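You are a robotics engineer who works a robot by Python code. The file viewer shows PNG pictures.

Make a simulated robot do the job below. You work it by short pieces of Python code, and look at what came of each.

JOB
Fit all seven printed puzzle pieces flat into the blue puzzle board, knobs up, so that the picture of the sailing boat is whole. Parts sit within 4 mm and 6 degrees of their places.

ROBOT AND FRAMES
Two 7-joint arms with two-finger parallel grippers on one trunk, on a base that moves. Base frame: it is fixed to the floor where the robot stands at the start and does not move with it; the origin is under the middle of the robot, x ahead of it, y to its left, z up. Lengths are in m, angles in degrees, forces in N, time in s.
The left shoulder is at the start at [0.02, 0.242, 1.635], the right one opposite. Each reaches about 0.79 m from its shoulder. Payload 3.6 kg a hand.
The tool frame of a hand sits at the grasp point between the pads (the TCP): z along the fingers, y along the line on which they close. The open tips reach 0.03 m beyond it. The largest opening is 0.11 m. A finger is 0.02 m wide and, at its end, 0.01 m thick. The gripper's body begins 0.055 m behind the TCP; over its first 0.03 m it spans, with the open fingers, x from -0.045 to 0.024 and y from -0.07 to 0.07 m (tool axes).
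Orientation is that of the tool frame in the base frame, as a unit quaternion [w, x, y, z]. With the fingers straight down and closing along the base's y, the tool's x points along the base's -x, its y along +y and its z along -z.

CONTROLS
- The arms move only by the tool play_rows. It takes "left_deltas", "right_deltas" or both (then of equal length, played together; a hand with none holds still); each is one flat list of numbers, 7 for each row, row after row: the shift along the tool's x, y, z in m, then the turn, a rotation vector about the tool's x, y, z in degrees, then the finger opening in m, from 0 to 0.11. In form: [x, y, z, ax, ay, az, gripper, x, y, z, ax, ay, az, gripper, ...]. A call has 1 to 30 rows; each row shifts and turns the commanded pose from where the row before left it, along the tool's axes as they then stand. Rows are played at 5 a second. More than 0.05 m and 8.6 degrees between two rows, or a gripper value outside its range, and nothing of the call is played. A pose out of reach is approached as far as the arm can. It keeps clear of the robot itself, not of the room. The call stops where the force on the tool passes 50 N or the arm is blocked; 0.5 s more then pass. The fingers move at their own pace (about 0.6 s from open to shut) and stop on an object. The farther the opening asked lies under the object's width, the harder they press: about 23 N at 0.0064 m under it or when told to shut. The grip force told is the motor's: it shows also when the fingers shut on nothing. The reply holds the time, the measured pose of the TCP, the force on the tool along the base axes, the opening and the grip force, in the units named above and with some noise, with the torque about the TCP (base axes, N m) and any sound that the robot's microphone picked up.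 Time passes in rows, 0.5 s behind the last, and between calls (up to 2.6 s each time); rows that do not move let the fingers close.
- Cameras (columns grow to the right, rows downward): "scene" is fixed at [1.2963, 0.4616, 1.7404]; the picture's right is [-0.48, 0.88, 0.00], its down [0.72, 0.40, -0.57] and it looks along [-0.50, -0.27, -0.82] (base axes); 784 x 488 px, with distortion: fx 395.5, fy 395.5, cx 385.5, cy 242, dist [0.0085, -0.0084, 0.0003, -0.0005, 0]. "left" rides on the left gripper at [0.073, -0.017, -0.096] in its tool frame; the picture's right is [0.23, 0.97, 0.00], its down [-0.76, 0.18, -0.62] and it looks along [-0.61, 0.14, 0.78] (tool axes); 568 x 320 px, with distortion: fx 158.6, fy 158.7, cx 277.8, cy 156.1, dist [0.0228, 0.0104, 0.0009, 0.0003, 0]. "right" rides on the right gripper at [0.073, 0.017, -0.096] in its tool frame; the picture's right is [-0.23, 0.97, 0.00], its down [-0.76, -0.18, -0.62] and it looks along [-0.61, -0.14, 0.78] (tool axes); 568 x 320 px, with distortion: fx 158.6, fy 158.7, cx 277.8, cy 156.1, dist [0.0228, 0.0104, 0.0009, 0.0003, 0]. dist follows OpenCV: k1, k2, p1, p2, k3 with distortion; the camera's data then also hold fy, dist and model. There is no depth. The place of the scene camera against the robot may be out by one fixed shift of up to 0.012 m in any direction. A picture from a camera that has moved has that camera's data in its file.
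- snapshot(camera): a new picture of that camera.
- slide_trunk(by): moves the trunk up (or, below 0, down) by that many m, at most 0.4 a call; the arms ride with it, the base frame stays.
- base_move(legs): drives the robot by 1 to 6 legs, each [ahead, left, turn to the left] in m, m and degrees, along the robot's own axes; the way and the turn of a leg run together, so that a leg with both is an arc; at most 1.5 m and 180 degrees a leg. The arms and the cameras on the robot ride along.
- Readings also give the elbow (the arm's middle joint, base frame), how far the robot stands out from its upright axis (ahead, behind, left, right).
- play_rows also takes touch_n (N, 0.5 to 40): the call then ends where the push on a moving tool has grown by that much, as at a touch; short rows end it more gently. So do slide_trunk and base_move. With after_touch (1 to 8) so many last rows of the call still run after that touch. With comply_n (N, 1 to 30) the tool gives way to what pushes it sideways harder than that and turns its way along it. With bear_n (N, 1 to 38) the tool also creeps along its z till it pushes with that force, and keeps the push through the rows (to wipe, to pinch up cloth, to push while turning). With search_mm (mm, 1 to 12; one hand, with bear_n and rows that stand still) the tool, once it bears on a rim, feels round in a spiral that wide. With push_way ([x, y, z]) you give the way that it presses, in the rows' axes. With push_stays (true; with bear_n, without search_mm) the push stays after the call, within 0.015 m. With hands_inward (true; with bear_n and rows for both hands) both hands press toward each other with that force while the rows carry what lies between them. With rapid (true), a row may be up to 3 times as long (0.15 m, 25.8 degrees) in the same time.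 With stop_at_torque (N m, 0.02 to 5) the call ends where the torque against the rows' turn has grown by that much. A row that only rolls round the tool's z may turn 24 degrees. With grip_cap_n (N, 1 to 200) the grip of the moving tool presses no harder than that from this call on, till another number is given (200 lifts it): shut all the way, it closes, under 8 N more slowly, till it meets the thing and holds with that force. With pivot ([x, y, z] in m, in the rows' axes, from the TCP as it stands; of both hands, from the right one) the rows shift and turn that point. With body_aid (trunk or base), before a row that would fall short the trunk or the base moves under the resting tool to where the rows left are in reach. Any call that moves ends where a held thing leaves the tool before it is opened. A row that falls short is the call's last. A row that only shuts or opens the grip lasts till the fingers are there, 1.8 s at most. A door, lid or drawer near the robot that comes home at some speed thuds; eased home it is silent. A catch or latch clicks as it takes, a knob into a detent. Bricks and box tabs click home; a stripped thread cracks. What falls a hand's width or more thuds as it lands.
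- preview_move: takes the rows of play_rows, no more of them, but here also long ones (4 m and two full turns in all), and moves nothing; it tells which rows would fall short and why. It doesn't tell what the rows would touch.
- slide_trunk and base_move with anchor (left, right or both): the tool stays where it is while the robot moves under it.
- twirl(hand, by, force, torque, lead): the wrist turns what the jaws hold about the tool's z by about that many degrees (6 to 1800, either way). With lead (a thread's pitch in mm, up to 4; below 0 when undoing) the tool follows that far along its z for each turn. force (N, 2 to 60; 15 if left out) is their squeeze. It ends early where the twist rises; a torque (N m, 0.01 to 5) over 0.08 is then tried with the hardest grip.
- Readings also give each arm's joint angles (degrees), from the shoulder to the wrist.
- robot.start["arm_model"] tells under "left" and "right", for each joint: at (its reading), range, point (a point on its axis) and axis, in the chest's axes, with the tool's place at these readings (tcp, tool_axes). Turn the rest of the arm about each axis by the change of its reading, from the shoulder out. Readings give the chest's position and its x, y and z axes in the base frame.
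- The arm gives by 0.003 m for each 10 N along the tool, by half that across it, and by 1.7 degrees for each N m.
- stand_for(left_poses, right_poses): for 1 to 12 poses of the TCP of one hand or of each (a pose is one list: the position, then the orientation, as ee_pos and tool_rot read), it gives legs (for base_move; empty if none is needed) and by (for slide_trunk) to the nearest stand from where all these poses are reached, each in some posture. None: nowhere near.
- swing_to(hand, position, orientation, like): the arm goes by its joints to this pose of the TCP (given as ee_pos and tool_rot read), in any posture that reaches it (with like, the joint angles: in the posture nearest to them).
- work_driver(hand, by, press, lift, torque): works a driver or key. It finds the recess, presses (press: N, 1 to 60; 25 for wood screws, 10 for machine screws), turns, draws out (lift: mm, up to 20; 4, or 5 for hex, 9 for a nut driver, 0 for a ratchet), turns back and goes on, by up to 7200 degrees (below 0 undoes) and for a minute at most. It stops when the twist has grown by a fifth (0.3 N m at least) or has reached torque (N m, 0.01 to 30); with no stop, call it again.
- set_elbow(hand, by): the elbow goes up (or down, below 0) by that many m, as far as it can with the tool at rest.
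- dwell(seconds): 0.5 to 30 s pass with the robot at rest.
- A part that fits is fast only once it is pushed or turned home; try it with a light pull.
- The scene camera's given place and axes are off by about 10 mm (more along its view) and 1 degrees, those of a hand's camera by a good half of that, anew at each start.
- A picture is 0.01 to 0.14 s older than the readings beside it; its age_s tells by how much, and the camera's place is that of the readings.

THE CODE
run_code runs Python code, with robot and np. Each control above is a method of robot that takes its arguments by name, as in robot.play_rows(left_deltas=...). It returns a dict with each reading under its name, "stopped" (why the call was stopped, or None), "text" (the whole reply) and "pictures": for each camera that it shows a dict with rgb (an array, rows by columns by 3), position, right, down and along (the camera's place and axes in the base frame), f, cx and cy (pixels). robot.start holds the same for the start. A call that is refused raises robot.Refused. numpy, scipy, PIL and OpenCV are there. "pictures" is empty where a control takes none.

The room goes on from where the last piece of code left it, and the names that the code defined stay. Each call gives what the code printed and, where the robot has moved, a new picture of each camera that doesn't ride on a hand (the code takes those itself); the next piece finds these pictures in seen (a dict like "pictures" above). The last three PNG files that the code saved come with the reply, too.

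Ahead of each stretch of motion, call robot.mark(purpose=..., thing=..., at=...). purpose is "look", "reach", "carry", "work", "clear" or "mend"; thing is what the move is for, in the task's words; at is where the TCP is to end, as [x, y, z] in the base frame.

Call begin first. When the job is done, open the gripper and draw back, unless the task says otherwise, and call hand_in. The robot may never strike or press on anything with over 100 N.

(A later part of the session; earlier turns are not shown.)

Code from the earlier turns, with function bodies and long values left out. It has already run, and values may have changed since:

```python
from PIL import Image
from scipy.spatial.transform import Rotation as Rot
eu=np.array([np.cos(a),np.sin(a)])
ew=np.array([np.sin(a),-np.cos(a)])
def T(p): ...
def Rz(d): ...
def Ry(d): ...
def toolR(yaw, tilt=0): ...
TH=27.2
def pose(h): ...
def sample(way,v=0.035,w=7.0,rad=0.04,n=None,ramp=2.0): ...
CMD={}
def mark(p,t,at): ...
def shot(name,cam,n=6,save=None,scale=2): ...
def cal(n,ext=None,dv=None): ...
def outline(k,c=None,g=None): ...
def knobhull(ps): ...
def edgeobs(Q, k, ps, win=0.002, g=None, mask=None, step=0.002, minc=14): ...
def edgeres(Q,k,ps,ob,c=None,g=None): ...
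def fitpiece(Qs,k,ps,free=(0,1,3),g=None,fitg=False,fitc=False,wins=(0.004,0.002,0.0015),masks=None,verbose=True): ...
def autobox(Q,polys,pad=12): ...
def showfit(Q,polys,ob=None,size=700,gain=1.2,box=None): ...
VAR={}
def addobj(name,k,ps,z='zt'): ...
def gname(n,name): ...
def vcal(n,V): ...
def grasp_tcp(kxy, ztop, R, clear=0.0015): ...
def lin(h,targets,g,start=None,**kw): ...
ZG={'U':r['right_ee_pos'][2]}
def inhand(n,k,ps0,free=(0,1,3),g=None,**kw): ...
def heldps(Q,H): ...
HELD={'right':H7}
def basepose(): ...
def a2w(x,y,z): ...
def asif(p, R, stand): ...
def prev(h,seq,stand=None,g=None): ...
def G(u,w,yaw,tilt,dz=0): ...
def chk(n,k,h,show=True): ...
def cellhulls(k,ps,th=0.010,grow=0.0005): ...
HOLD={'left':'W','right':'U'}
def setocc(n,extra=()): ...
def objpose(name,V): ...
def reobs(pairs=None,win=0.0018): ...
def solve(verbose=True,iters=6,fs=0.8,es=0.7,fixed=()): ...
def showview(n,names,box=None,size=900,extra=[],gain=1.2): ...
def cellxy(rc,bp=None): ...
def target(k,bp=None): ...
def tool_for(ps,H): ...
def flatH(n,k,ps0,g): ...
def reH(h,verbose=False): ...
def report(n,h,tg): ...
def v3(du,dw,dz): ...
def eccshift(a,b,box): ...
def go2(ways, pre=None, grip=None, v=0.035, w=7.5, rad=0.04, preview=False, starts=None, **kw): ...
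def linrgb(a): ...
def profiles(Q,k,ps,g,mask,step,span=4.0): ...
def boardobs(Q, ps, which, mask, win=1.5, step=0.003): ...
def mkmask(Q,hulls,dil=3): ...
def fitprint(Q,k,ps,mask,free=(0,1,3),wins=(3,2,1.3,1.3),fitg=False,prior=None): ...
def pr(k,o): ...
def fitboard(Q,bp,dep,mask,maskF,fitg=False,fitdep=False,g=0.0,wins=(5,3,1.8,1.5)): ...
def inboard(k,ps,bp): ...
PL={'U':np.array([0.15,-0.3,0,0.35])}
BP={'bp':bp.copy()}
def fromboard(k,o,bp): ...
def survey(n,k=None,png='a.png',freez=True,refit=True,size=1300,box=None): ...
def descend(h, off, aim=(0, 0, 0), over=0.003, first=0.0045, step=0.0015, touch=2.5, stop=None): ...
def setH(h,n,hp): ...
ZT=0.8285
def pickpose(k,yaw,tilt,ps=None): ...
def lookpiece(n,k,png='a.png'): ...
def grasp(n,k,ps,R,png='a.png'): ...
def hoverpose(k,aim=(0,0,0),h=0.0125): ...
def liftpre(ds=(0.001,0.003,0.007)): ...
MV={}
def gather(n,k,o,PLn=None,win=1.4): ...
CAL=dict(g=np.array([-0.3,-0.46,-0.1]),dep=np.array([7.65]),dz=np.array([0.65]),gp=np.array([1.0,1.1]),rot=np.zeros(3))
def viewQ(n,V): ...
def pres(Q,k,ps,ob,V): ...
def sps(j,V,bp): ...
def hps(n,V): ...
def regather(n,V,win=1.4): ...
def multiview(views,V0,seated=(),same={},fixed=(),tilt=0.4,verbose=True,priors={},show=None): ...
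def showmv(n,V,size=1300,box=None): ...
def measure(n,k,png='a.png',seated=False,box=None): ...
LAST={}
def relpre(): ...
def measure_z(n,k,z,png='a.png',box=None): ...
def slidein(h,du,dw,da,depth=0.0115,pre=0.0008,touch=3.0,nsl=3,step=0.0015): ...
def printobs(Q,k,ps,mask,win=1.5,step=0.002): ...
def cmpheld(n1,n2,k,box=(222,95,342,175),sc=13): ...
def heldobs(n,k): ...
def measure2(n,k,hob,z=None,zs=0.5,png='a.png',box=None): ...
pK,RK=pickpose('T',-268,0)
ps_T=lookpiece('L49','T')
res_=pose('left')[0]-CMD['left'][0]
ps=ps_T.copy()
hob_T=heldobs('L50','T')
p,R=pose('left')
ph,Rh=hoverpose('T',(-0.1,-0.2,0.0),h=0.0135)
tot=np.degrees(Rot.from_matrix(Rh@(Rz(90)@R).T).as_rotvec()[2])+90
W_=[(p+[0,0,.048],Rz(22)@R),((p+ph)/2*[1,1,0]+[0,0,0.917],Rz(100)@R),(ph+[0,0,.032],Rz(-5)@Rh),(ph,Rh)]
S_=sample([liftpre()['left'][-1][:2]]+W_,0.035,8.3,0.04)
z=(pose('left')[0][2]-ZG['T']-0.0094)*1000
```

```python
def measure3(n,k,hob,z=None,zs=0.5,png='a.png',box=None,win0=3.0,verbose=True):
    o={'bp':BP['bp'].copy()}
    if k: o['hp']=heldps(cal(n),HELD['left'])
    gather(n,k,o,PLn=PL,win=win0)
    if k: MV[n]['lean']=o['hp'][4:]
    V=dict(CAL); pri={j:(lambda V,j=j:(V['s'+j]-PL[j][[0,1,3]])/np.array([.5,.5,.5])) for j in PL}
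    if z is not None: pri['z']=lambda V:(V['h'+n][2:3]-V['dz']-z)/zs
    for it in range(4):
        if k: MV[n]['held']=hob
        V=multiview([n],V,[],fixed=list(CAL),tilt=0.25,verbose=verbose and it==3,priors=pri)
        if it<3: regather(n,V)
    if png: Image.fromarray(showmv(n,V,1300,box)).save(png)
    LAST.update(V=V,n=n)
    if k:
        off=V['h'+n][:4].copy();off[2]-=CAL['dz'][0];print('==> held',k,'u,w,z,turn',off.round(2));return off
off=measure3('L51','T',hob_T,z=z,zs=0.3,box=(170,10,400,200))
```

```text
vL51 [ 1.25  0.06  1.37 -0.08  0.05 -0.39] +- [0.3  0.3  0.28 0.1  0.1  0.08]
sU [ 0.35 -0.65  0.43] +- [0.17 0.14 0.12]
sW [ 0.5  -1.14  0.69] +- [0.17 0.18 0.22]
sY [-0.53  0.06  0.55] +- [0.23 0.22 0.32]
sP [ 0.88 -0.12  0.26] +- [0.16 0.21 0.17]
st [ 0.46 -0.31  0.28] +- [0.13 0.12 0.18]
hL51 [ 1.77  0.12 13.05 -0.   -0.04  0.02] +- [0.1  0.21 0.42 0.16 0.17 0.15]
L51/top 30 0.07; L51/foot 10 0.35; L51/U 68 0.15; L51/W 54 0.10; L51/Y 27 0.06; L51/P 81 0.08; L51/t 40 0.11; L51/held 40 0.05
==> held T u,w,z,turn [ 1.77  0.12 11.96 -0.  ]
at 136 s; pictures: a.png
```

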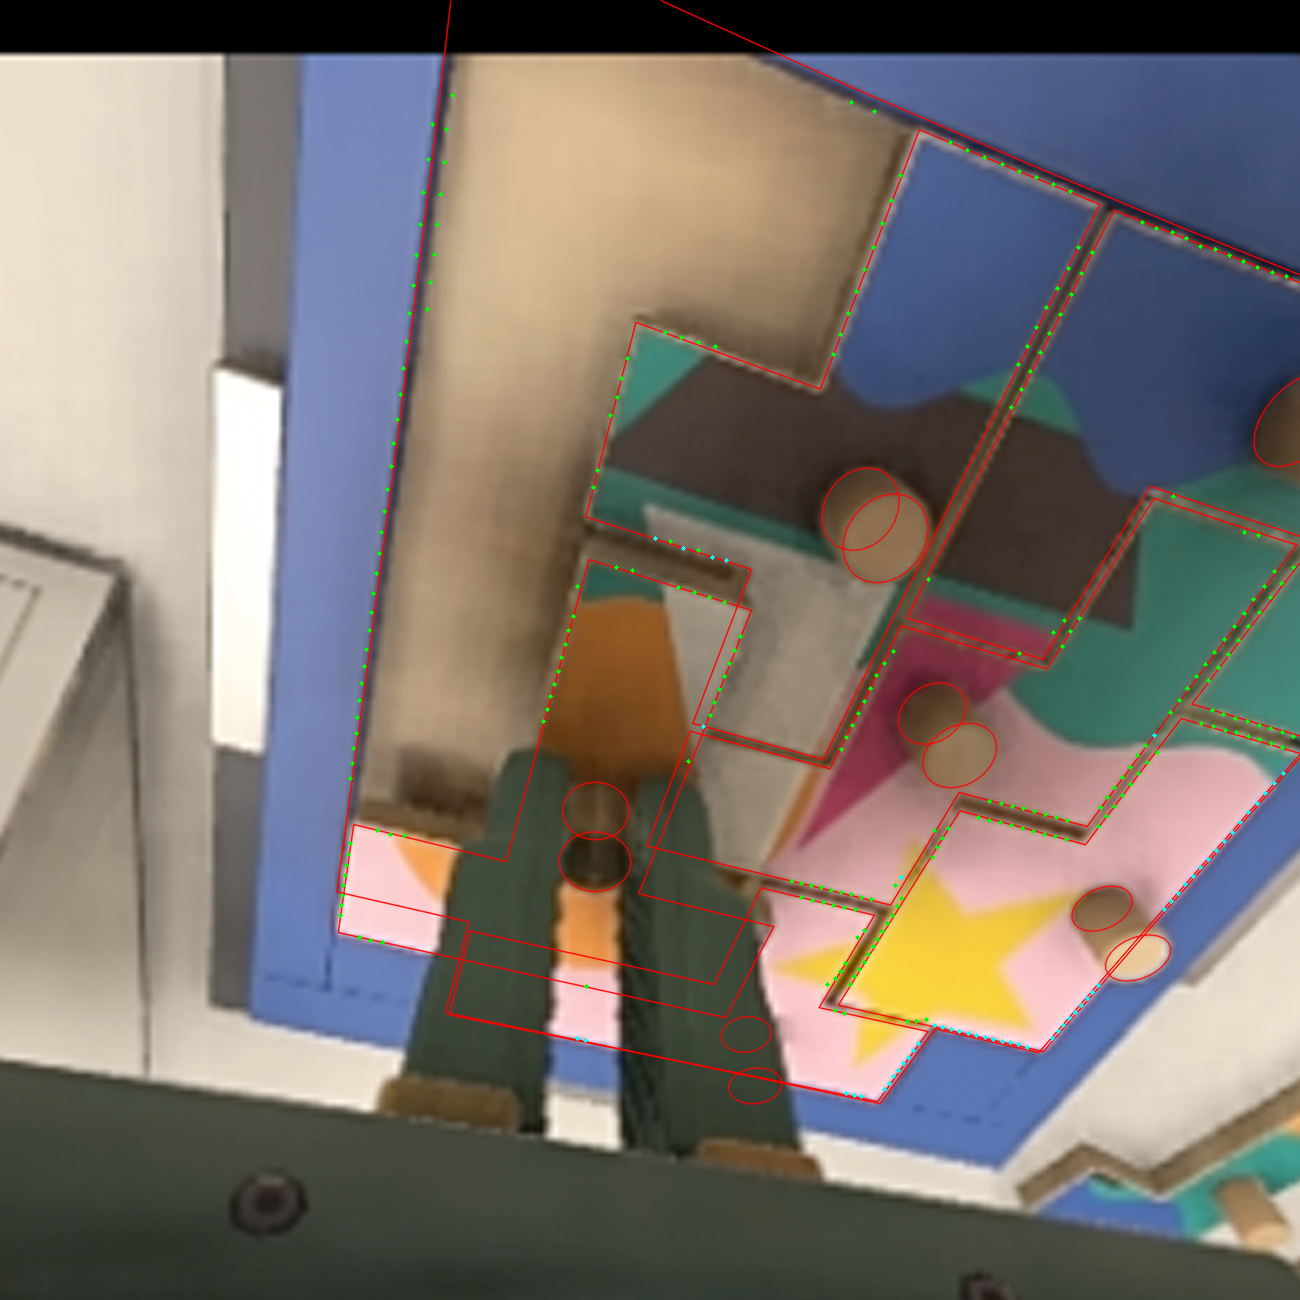

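```python
p,R=pose('left')
mark('carry','big T-shaped puzzle piece into the board',p+v3(-0.0018,-0.0004,-0.0116))
r=descend('left',np.array([1.77,0.12,11.8,0.0]),aim=(0.15,-0.65,0.1),first=0.002)
shot('L52','left',n=12)
z=(pose('left')[0][2]-ZG['T']-0.0094)*1000; print('z',z)
off=measure3('L52','T',hob_T,z=z,zs=0.3,box=(170,10,400,200))
```

```text
t 138.8 stopped: stopped in row 10 (left hand): the force on the tool changed by as much as was asked; the commanded pose now lies on the row's line, as far along as the tool got
left T [0.655  0.1287 0.8681] yaw -86.0 tilt 0.4 F [-0.1, 1.0, 1.3] w 0.0107 g 23.2 elbowT [ 0.893 -0.038  1.062] q [30.2, 12.8, -59.4, 90.4, 68.5, -115.9, 100.1]
right T [ 0.3073 -0.02    0.908 ] yaw -75.0 tilt 15.1 F [-0.4, -0.1, 0.5] w 0.0197 g 0.0 elbowT [ 0.081 -0.231  1.202] q [-23.0, 67.8, -29.7, 136.4, 41.1, -72.5, 66.6]
base T [ 0.6021 -0.2325] -90.1 chest [0.7308, 0.6675, 1.3317] out [0.416, 0.312, 0.357, 0.6]
["left joints allow a turn about the tool's z of: [280.0, -90.0]", 'stops so far: 1', "stopped in row 10 (left hand): the force on the tool changed by as much as was asked; the commanded pose now lies on the row's line, as far along as the tool got"]
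z -1.0000000000000373
vL52 [ 1.08  1.01  1.58  0.03 -0.13 -0.29] +- [0.24 0.27 0.22 0.09 0.08 0.08]
sU [ 0.48 -0.5   0.32] +- [0.14 0.19 0.12]
sW [ 0.68 -0.89  0.8 ] +- [0.15 0.21 0.21]
sY [-0.25  0.15  0.23] +- [0.22 0.23 0.27]
sP [0.83 0.06 0.2 ] +- [0.14 0.22 0.16]
st [ 0.65 -0.47  0.43] +- [0.1  0.18 0.15]
hL52 [ 0.26  0.39  0.67  0.47 -0.09  0.03] +- [0.1  0.24 0.41 0.17 0.23 0.16]
L52/top 28 0.07; L52/foot 11 0.46; L52/U 64 0.11; L52/W 56 0.16; L52/Y 29 0.06; L52/P 83 0.08; L52/t 48 0.12; L52/held 40 0.07
==> held T u,w,z,turn [ 0.26  0.39 -0.42  0.47]
at 139 s; pictures: scene, a.png
```

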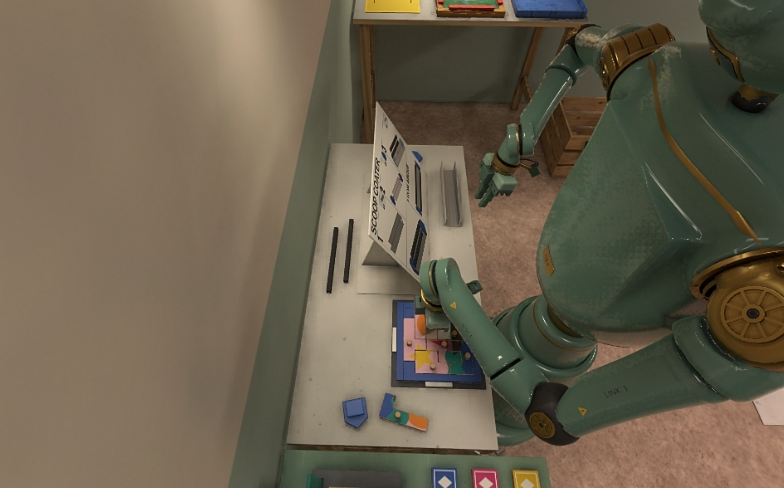

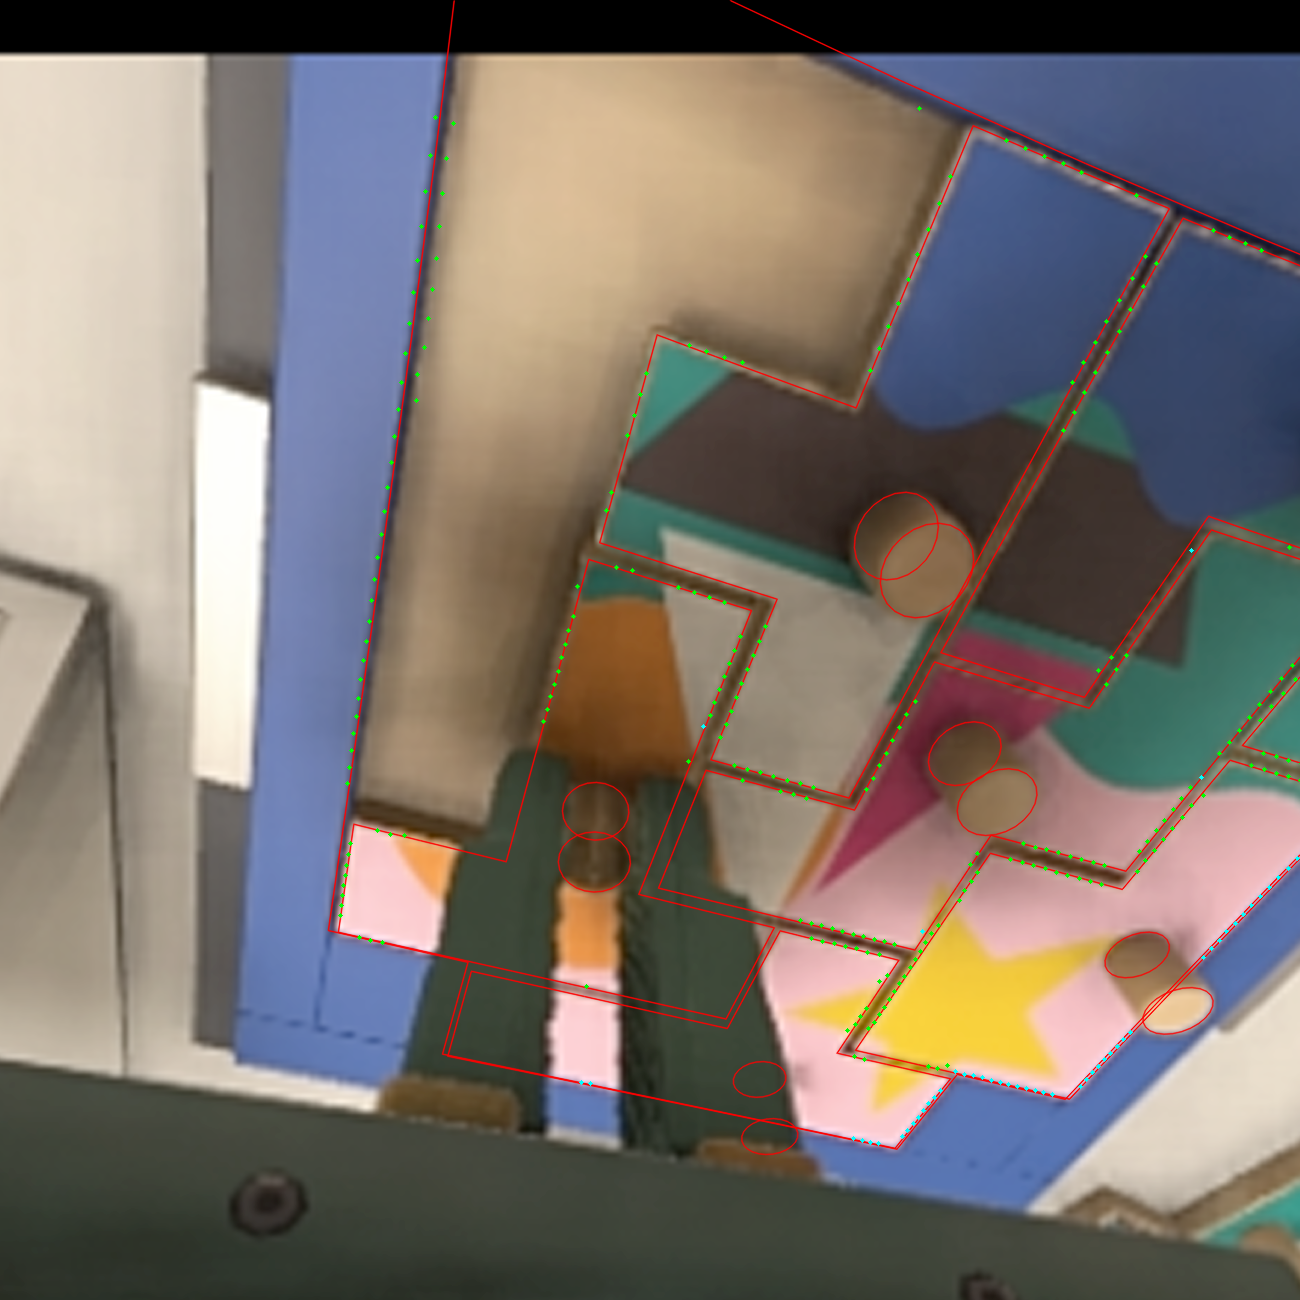

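```python
PL['T']=np.array([0.2,0.3,1.0,0.4]); PL['t']=np.array([0.55,-0.25,1.0,0.3]); PL['W']=np.array([0.62,-0.75,1.0,0.65]); PL['Y']=np.array([-0.45,0.3,1.0,0.2]); PL['P']=np.array([0.6,0.2,1.0,0.22]); PL['U']=np.array([0.55,-0.4,1.0,0.05])
p,R=pose('left')
for yaw,tilt in [(-15,0),(-25,0),(-25,6),(-40,0),(-60,0)]:
    pK,RK=pickpose('L',yaw,tilt)
    tgt=fromboard('L',[0,0,0,0],BP['bp']); Rp=toolR(TH+yaw-165.2,tilt); pp=tgt[:3]+(Rz(-165.2)@(pK-np.r_[objpose('L0',VAR)[:2],0.827]))
    Rm=toolR(TH+yaw-82,tilt)
    print(yaw,tilt,prev('left',[(p+[0,0,.04],R),(pK+[0,0,.04],RK),(pK,RK),(pK+[0,0,.05],RK),((pK+pp)/2+[0,0,.05],Rm),(pp+[0,0,.045],Rp),(pp,Rp),(pp+[0,0,.06],Rp)]))
```

```text
-15 0 every row is in reach
-25 0 every row is in reach
-25 6 every row is in reach
-40 0 every row is in reach
-60 0 every row is in reach
at 139 s; pictures: scene
```

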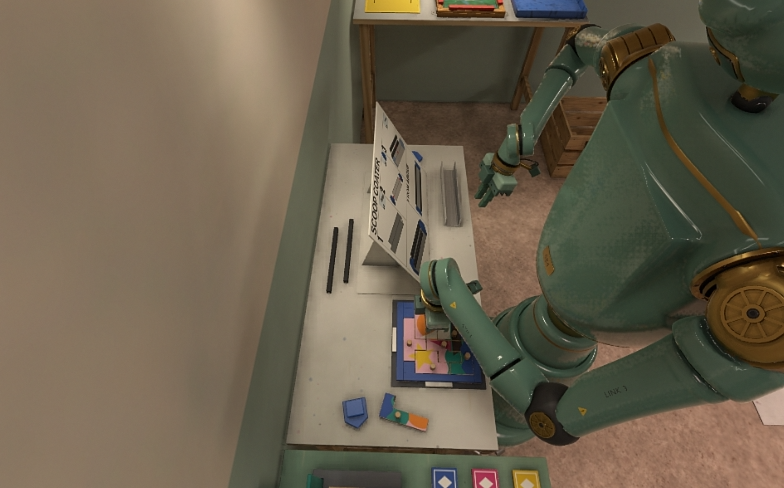

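```python
p,R=pose('left'); pK,RK=pickpose('L',-22,0)
W_=[(p+[0,0,.042],R),(pK+[0,0,.05]+v3(-0.025,-0.009,0),toolR(TH-28,0)),(pK+[0,0,.03],RK)]
go2({'left':W_},relpre(),w=8.2,grip={'left':0.026},preview=True)
mark('reach','L-shaped puzzle piece',pK)
r=go2({'left':W_},relpre(),w=8.2,grip={'left':0.026}); HOLD['left']=None
ps_L=lookpiece('L53','L')
Image.fromarray(np.clip(cal('L53')['rgb'],0,255).astype(np.uint8)).resize((1420,800),Image.BICUBIC).save('b.png')
```

```text
13 rows every row is in reach
t 142.1 stopped: None
left T [0.8631 0.2026 0.8912] yaw -22.0 tilt 0.2 F [0.5, 1.0, -0.1] w 0.0255 g 0.1 elbowT [ 0.995 -0.056  1.092] q [27.8, 31.3, -37.0, 89.1, 75.8, -112.4, 135.2]
right T [ 0.3074 -0.0201  0.9081] yaw -75.0 tilt 15.1 F [0.8, -0.3, -0.3] w 0.0197 g 0.0 elbowT [ 0.081 -0.231  1.202] q [-23.0, 67.9, -29.7, 136.4, 41.1, -72.5, 66.6]
base T [ 0.6021 -0.2325] -90.1 chest [0.7309, 0.6676, 1.3317] out [0.495, 0.312, 0.467, 0.6]
["left joints allow a turn about the tool's z of: [310.0, -70.0]", 'stops so far: 1']
L [0.8622 0.204  0.8275] rel 164.83 [] g 1.00 n 76 mad 0.116 sd [0.1  0.11 0.17 3.  ]
L free z [0.8627 0.2044 0.8261] rel 164.94 [] g 1.00 n 82 mad 0.092 sd [0.13 0.08 0.26 0.12 3.  ]
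at 142 s; pictures: scene, a.png, b.png
```

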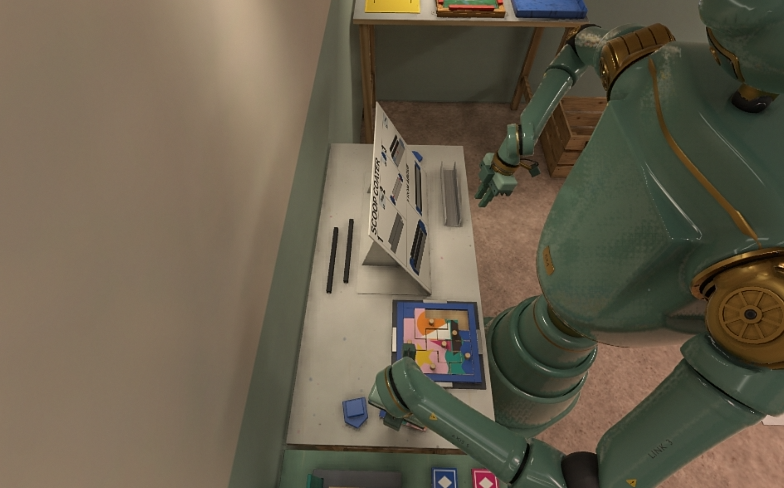

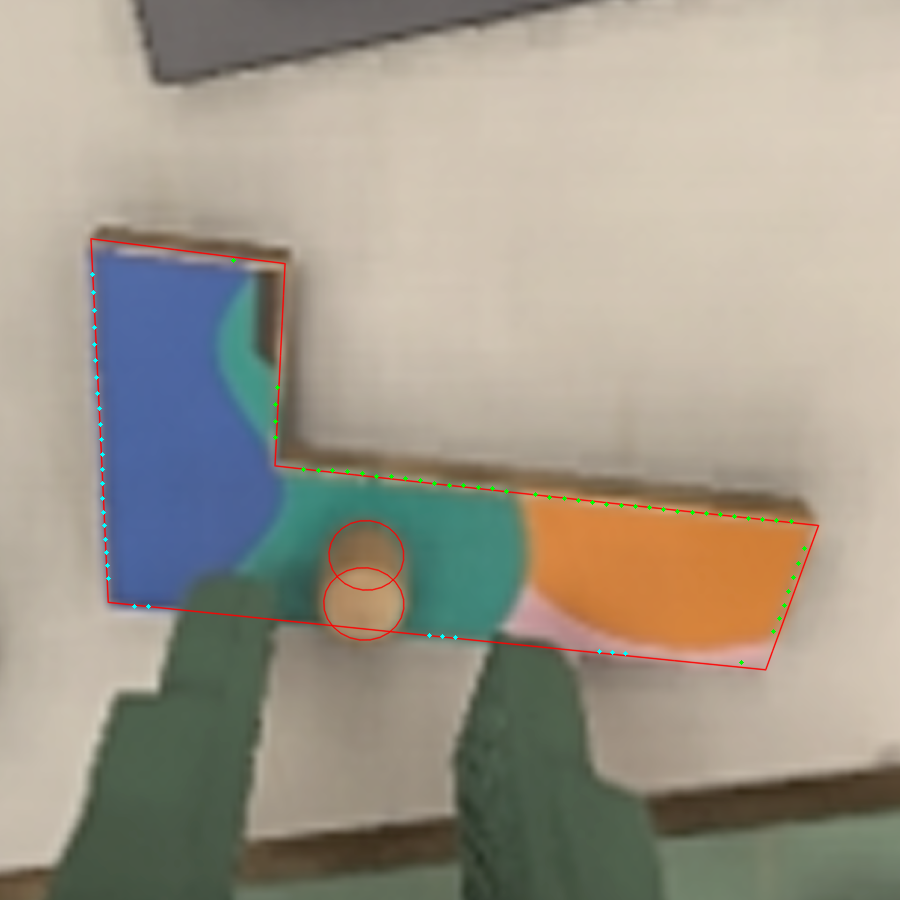

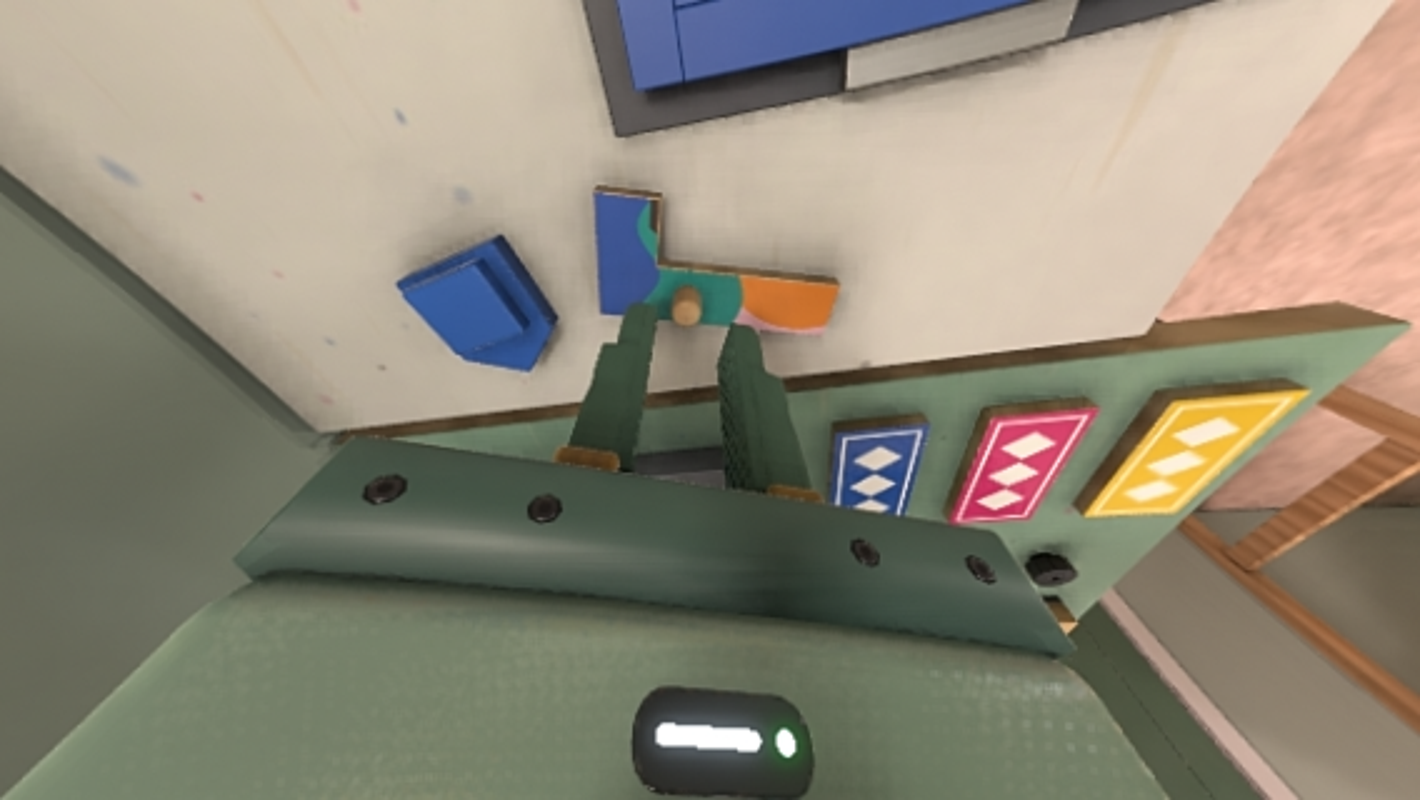

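```python
res_=pose('left')[0]-CMD['left'][0]; print(res_[:2]@np.c_[eu,ew]*1000, res_[2])
ps=ps_L.copy(); ps[:2]+=0.8*res_[:2]+v3(0.0003,0.0003,0)[:2]
mark('reach','L-shaped puzzle piece',grasp_tcp(ps_L[:2],ZT,RK,clear=0.0015))
r=grasp('L54','L',ps,RK)
```

```text
[ 1.3351 -1.893 ] 0.0011999999999999789
t 144.3 stopped: None
left T [0.8626 0.2039 0.8604] yaw -22.0 tilt 0.3 F [-0.8, 0.7, 0.5] w 0.0108 g 22.9 elbowT [ 0.983 -0.056  1.084] q [27.3, 29.1, -37.9, 83.1, 70.9, -106.5, 130.1]
right T [ 0.3073 -0.02    0.9081] yaw -75.0 tilt 15.1 F [0.2, -0.1, 0.1] w 0.0197 g 0.1 elbowT [ 0.081 -0.231  1.202] q [-23.0, 67.9, -29.7, 136.4, 41.1, -72.5, 66.6]
base T [ 0.6021 -0.2325] -90.1 chest [0.7308, 0.6676, 1.3317] out [0.497, 0.312, 0.456, 0.6]
['left_mean force: [-0.01, 0.28, 0.72]', 'right_mean force: [-0.1, -0.22, -0.05]', "left joints allow a turn about the tool's z of: [300.0, -70.0]", 'stops so far: 1']
L [0.863  0.2038 0.827 ] rel 165.06 [0. 0.] g 1.00 n 72 mad 0.078 sd [0.07 0.06 0.1  3.  ]
L free z [0.8629 0.2037 0.8271] rel 165.06 [0. 0.] g 1.00 n 72 mad 0.060 sd [0.1  0.06 0.17 0.1  3.  ]
in hand [0.     0.0001 0.0331]
at 144 s; pictures: scene, a.png
```

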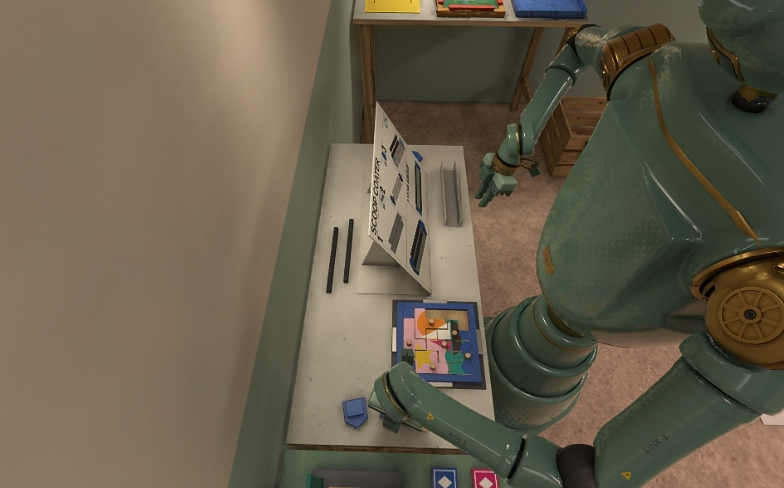

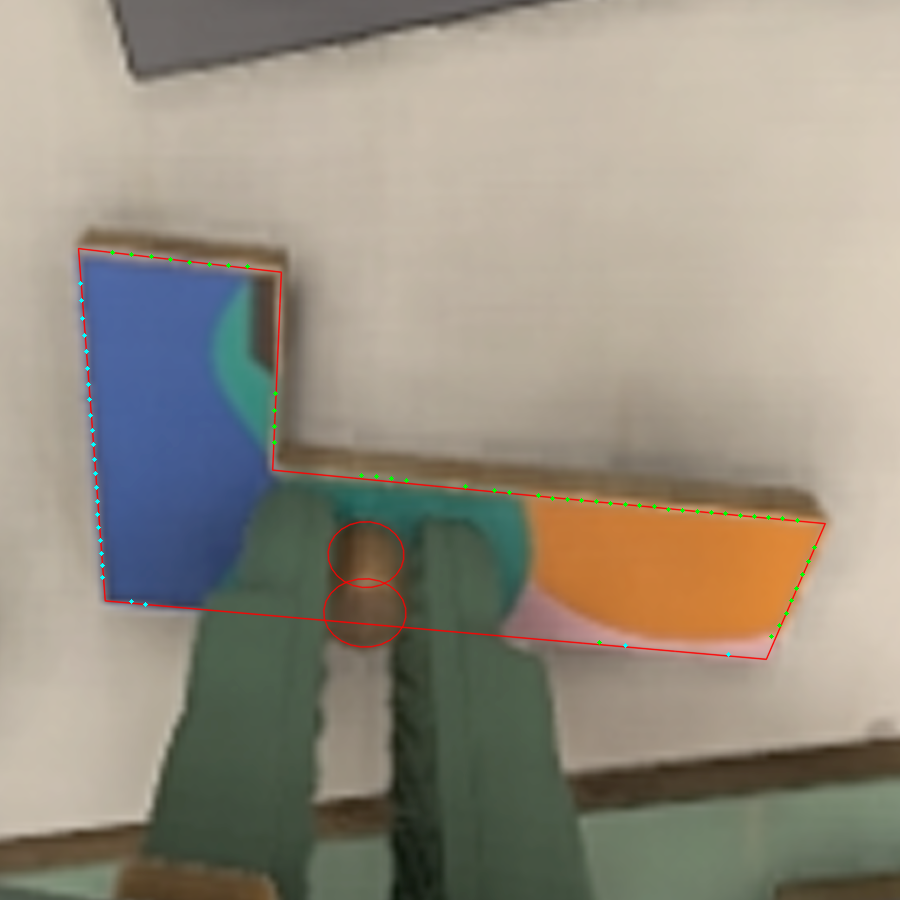

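```python
hob_L=heldobs('L54','L')
p,R=pose('left'); ph,Rh=hoverpose('L',(-0.3,0.2,0.2),h=0.014)
print(T(ph))
W_=[(p+[0,0,.05],Rz(-14)@R),((p+ph)/2*[1,1,0]+[0,0,0.919],Rz(-90)@R),(ph+[0,0,.036],Rz(2)@Rh),(ph,Rh)]
go2({'left':W_},liftpre(),w=8.3,preview=True)
S_=sample([liftpre()['left'][-1][:2]]+W_,0.035,8.3,0.04)
from matplotlib.path import Path as MPath
```

```text
[0.6299 0.0763 0.8836]
26 rows every row is in reach
Traceback (most recent call last):
  File "code96", line 7, in <module>
    from matplotlib.path import Path as MPath
ModuleNotFoundError: No module named 'matplotlib'
at 144 s; pictures: scene
```

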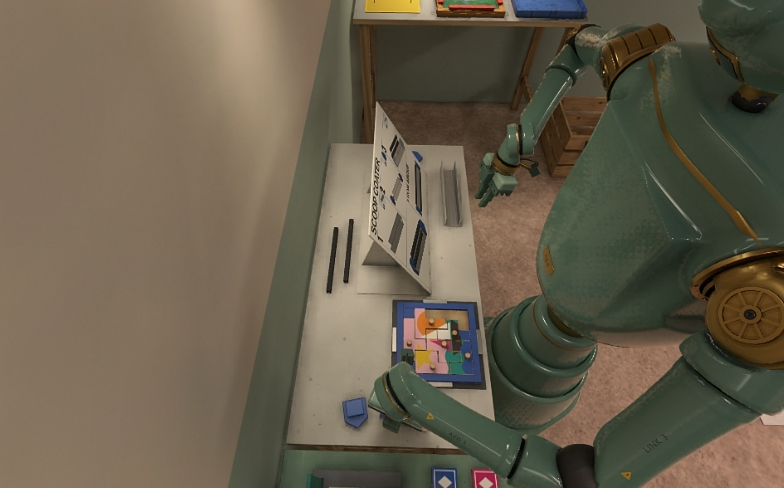

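```python
o_=outline('L',g=0.0); pts=np.vstack([np.linspace(o_[i],o_[(i+1)%len(o_)],20) for i in range(len(o_))])
kn={j:fromboard(j,PL[j],BP['bp'])[:2] for j in PL}
for a,b in S_:
    P_=(a+b@HELD['left'][0])+(np.c_[pts,np.zeros(len(pts))]@(b@HELD['left'][1]).T)
    d={j:np.linalg.norm(P_[:,:2]-kn[j],axis=1).min()-0.0055 for j in kn}; j=min(d,key=d.get)
    print(T(a).round(3), round(np.degrees(Rot.from_matrix(b@Rh.T).as_rotvec()[2]),1),'bottom over knob tops %.0f'%((P_[:,2].min()-0.008-0.852)*1000),j,'%.0f'%(d[j]*1000))
```

```text
[0.863 0.204 0.874] 162.5 bottom over knob tops -20 P 92
[0.862 0.204 0.892] 156.5 bottom over knob tops -1 P 89
[0.856 0.2   0.904] 148.5 bottom over knob tops 11 P 78
[0.846 0.195 0.909] 140.5 bottom over knob tops 16 P 65
[0.835 0.189 0.912] 132.5 bottom over knob tops 19 P 50
[0.823 0.182 0.913] 124.4 bottom over knob tops 20 P 35
[0.81  0.175 0.914] 116.4 bottom over knob tops 21 P 20
[0.798 0.169 0.915] 108.4 bottom over knob tops 22 P 6
[0.786 0.162 0.916] 100.4 bottom over knob tops 23 P -5
[0.774 0.155 0.917] 92.4 bottom over knob tops 24 P -4
[0.761 0.148 0.918] 84.4 bottom over knob tops 25 P 2
[0.749 0.142 0.918] 76.4 bottom over knob tops 25 P -2
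[0.736 0.135 0.919] 68.4 bottom over knob tops 26 W -4
[0.724 0.128 0.919] 60.4 bottom over knob tops 26 P -0
[0.711 0.121 0.919] 52.4 bottom over knob tops 26 W -5
[0.698 0.114 0.919] 44.3 bottom over knob tops 26 t -4
[0.685 0.107 0.919] 36.3 bottom over knob tops 26 W 4
[0.672 0.099 0.919] 28.3 bottom over knob tops 26 t -3
[0.659 0.092 0.919] 20.3 bottom over knob tops 26 T -3
[0.647 0.085 0.918] 12.3 bottom over knob tops 25 t 6
[0.634 0.079 0.912] 4.3 bottom over knob tops 19 T -0
[0.63  0.076 0.892] 0.5 bottom over knob tops -1 T 7
[0.63  0.076 0.884] -0.0 bottom over knob tops -9 T 8
at 144 s; pictures: none, as the robot has not moved
```

```python
mark('carry','L-shaped puzzle piece into the board',ph-[0,0,0.014])
r=go2({'left':W_},liftpre(),w=8.3)
shot('L55','left',n=12)
z=(pose('left')[0][2]-ZG['L']-0.0088)*1000; print('z',z, (pose('left')[0]-CMD['left'][0])[:2]@np.c_[eu,ew]*1000)
off=measure3('L55','L',hob_L,z=z,zs=0.3,box=(200,10,430,200))
cmpheld('L54','L55','L',box=(222,85,362,170),sc=9)
```

```text
t 149.9 stopped: None
left T [0.6293 0.0756 0.8828] yaw 173.7 tilt 0.3 F [1.3, -0.8, -0.7] w 0.0108 g 23.2 elbowT [ 0.898 -0.034  1.068] q [32.4, 14.6, -70.4, 99.9, 72.4, -117.9, 14.6]
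right T [ 0.3073 -0.0199  0.908 ] yaw -75.0 tilt 15.1 F [-1.3, 0.5, -0.1] w 0.0197 g 0.0 elbowT [ 0.081 -0.231  1.202] q [-23.0, 67.9, -29.6, 136.4, 41.1, -72.6, 66.6]
base T [ 0.6021 -0.2325] -90.1 chest [0.7308, 0.6674, 1.3314] out [0.366, 0.312, 0.356, 0.601]
["left joints allow a turn about the tool's z of: [190.0, -160.0]", 'stops so far: 1']
z 13.599999999999975 [-0.6024 -0.6787]
vL55 [ 0.96 -0.65  1.72 -0.16 -0.   -0.28] +- [0.42 0.34 0.2  0.09 0.1  0.2 ]
sU [ 0.24 -0.3   0.33] +- [0.35 0.3  0.32]
sW [ 0.96 -0.68  0.51] +- [0.3  0.26 0.25]
sY [-0.17  0.41  0.1 ] +- [0.39 0.26 0.21]
sP [0.68 0.2  0.16] +- [0.31 0.5  0.25]
st [ 0.53 -0.38  0.09] +- [0.31 0.27 0.21]
sT [-0.77  0.09  0.32] +- [0.31 0.3  0.21]
hL55 [ 0.2   0.79 15.11  0.85  0.06 -0.01] +- [0.33 0.36 0.23 0.23 0.19 0.14]
L55/U 23 0.07; L55/W 46 0.12; L55/Y 89 0.08; L55/P 16 0.04; L55/t 63 0.14; L55/T 76 0.11; L55/held 71 0.07
==> held L u,w,z,turn [ 0.2   0.79 14.01  0.85]
at 150 s; pictures: scene, a.png, b.png
```

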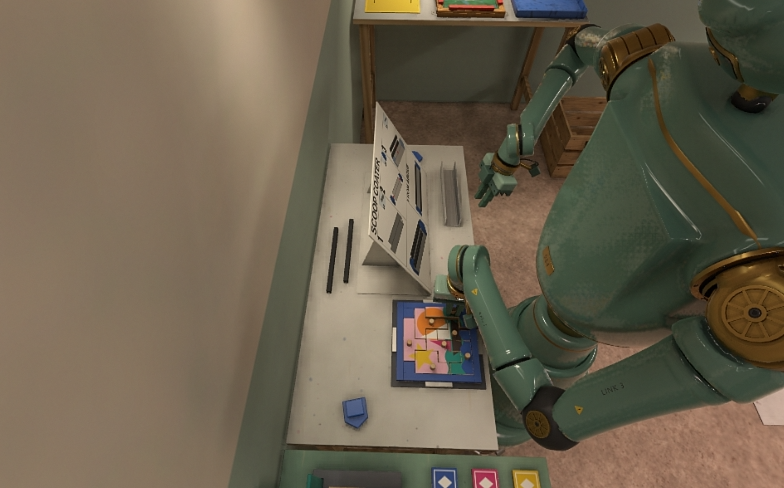

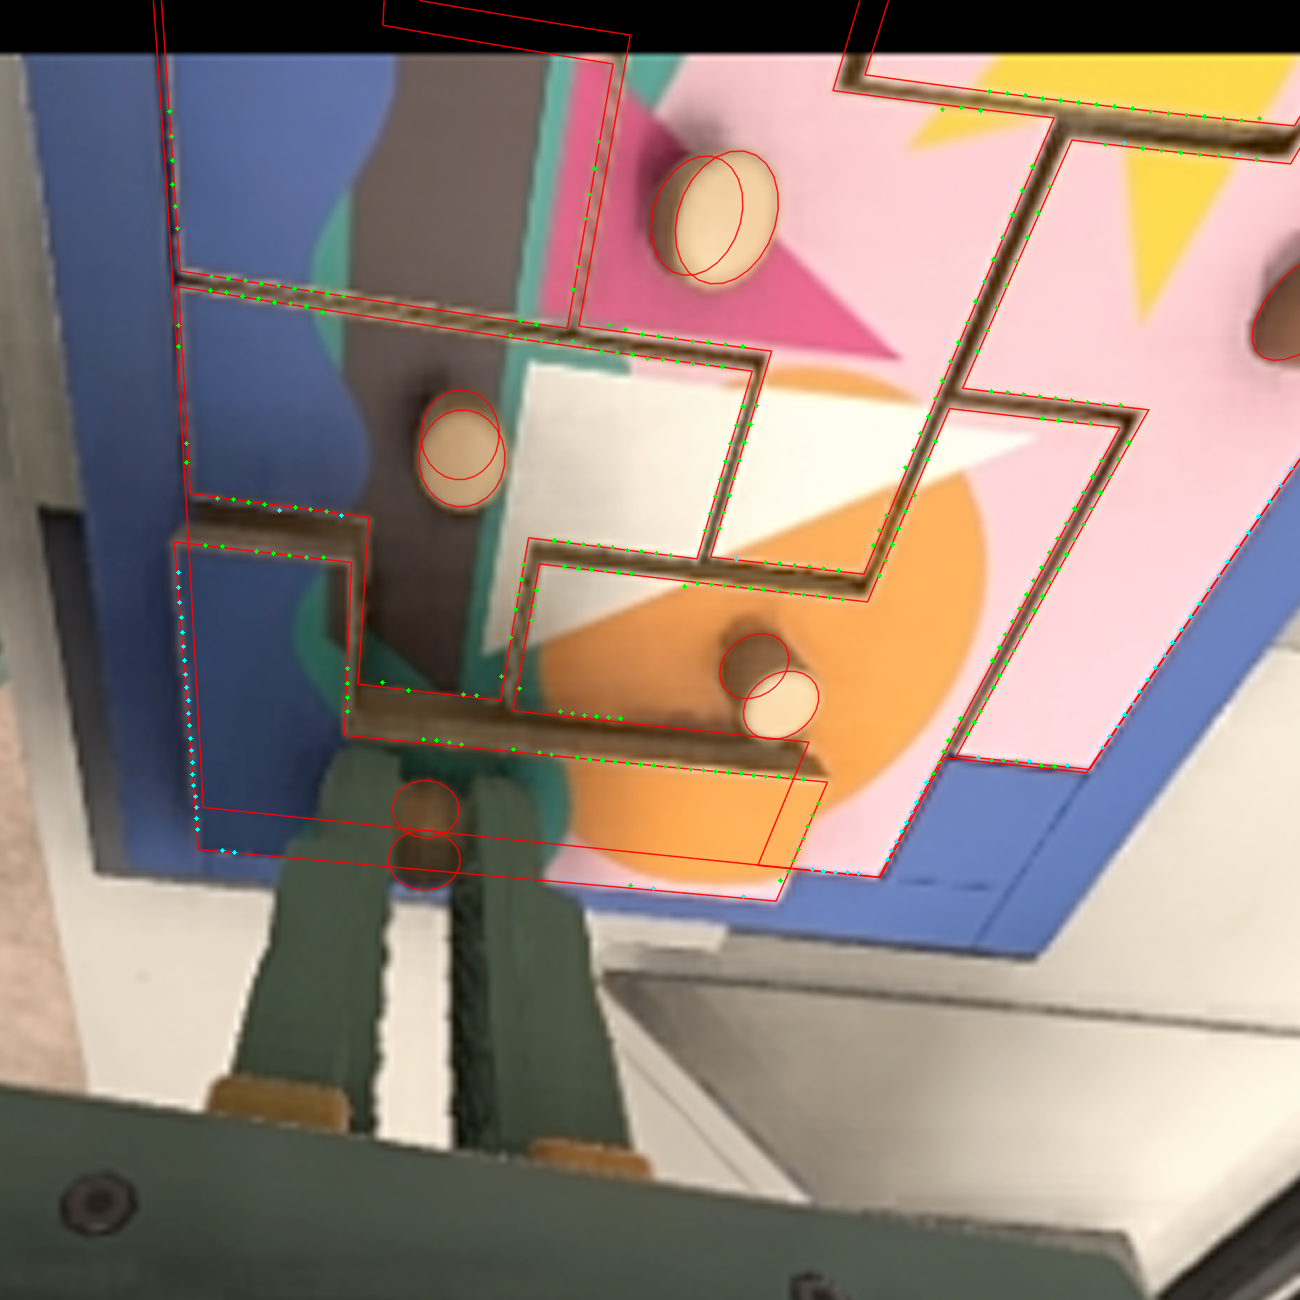

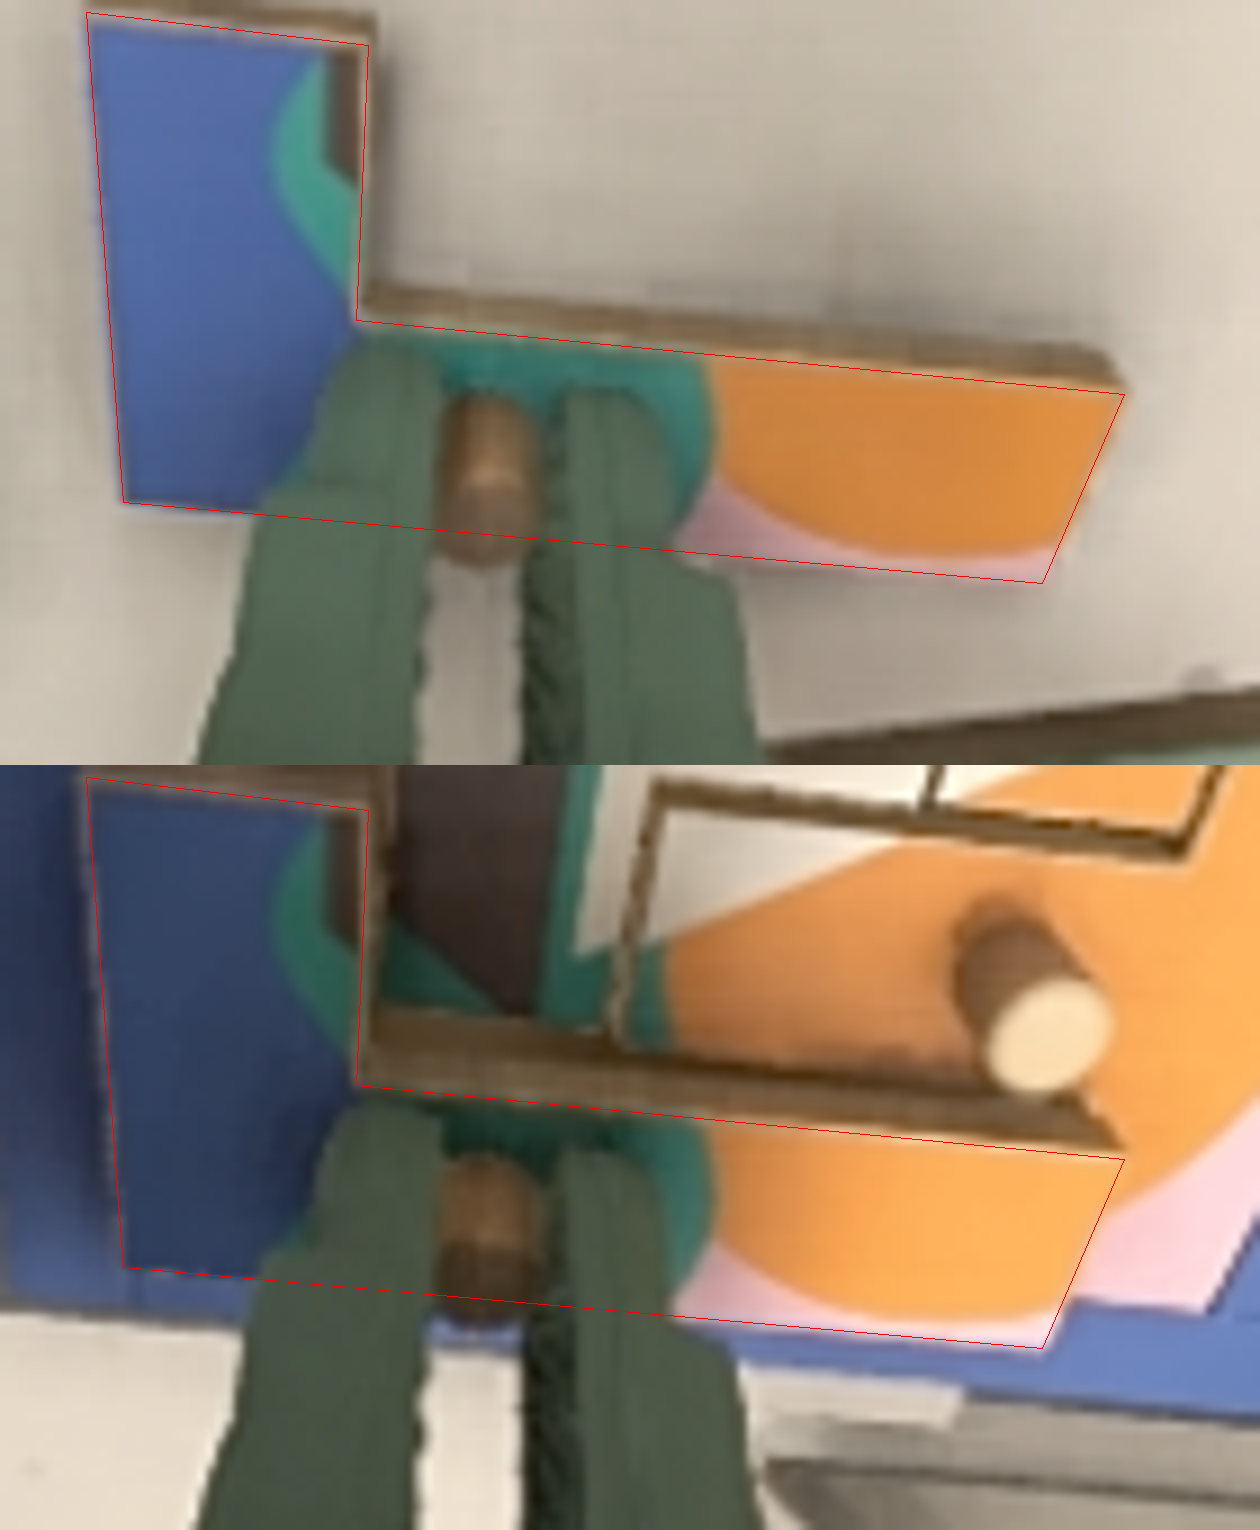

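```python
p,R=pose('left')
mark('carry','L-shaped puzzle piece into the board',p+v3(-0.0005,-0.0007,-0.0138))
r=descend('left',np.array([0.2,0.79,13.8,0.85]),aim=(-0.45,-0.4,0.15),first=0.0025,stop=0.0098)
shot('L56','left',n=12)
z=(pose('left')[0][2]-ZG['L']-0.0088)*1000; print('z',z)
off=measure3('L56','L',hob_L,z=z,zs=0.3,box=(200,10,430,200))
```

```text
t 150.8 stopped: None
left T [0.6291 0.0764 0.8801] yaw 172.7 tilt 0.2 F [0.2, 0.6, -1.2] w 0.0108 g 22.8 elbowT [ 0.898 -0.034  1.068] q [32.4, 14.6, -70.7, 99.5, 71.8, -117.1, 13.2]
right T [ 0.3073 -0.0199  0.908 ] yaw -75.0 tilt 15.1 F [-0.4, -0.9, -0.6] w 0.0197 g 0.1 elbowT [ 0.081 -0.231  1.202] q [-23.0, 67.9, -29.6, 136.4, 41.1, -72.6, 66.6]
base T [ 0.6021 -0.2325] -90.1 chest [0.7309, 0.6673, 1.3314] out [0.366, 0.312, 0.356, 0.601]
["left joints allow a turn about the tool's z of: [190.0, -160.0]", 'stops so far: 1']
z 10.89999999999994
vL56 [ 0.9   0.29  1.24 -0.15 -0.01 -0.11] +- [0.48 0.37 0.19 0.09 0.1  0.21]
sU [ 0.21 -0.18  0.27] +- [0.46 0.31 0.26]
sW [ 0.9  -0.67  0.63] +- [0.36 0.28 0.24]
sY [-0.34  0.4   0.05] +- [0.37 0.28 0.22]
sP [0.49 0.2  0.2 ] +- [0.35 0.5  0.4 ]
st [ 1.4  -0.42  1.6 ] +- [0.4  0.29 0.23]
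sT [-0.89  0.04  0.29] +- [0.34 0.32 0.22]
hL56 [ 0.26  0.16 11.99 -0.25  0.11 -0.  ] +- [0.41 0.38 0.19 0.24 0.25 0.14]
L56/U 23 0.05; L56/W 43 0.08; L56/Y 87 0.08; L56/P 6 0.03; L56/t 50 0.25; L56/T 72 0.11; L56/held 71 0.07
==> held L u,w,z,turn [ 0.26  0.16 10.89 -0.25]
at 151 s; pictures: scene, a.png
```

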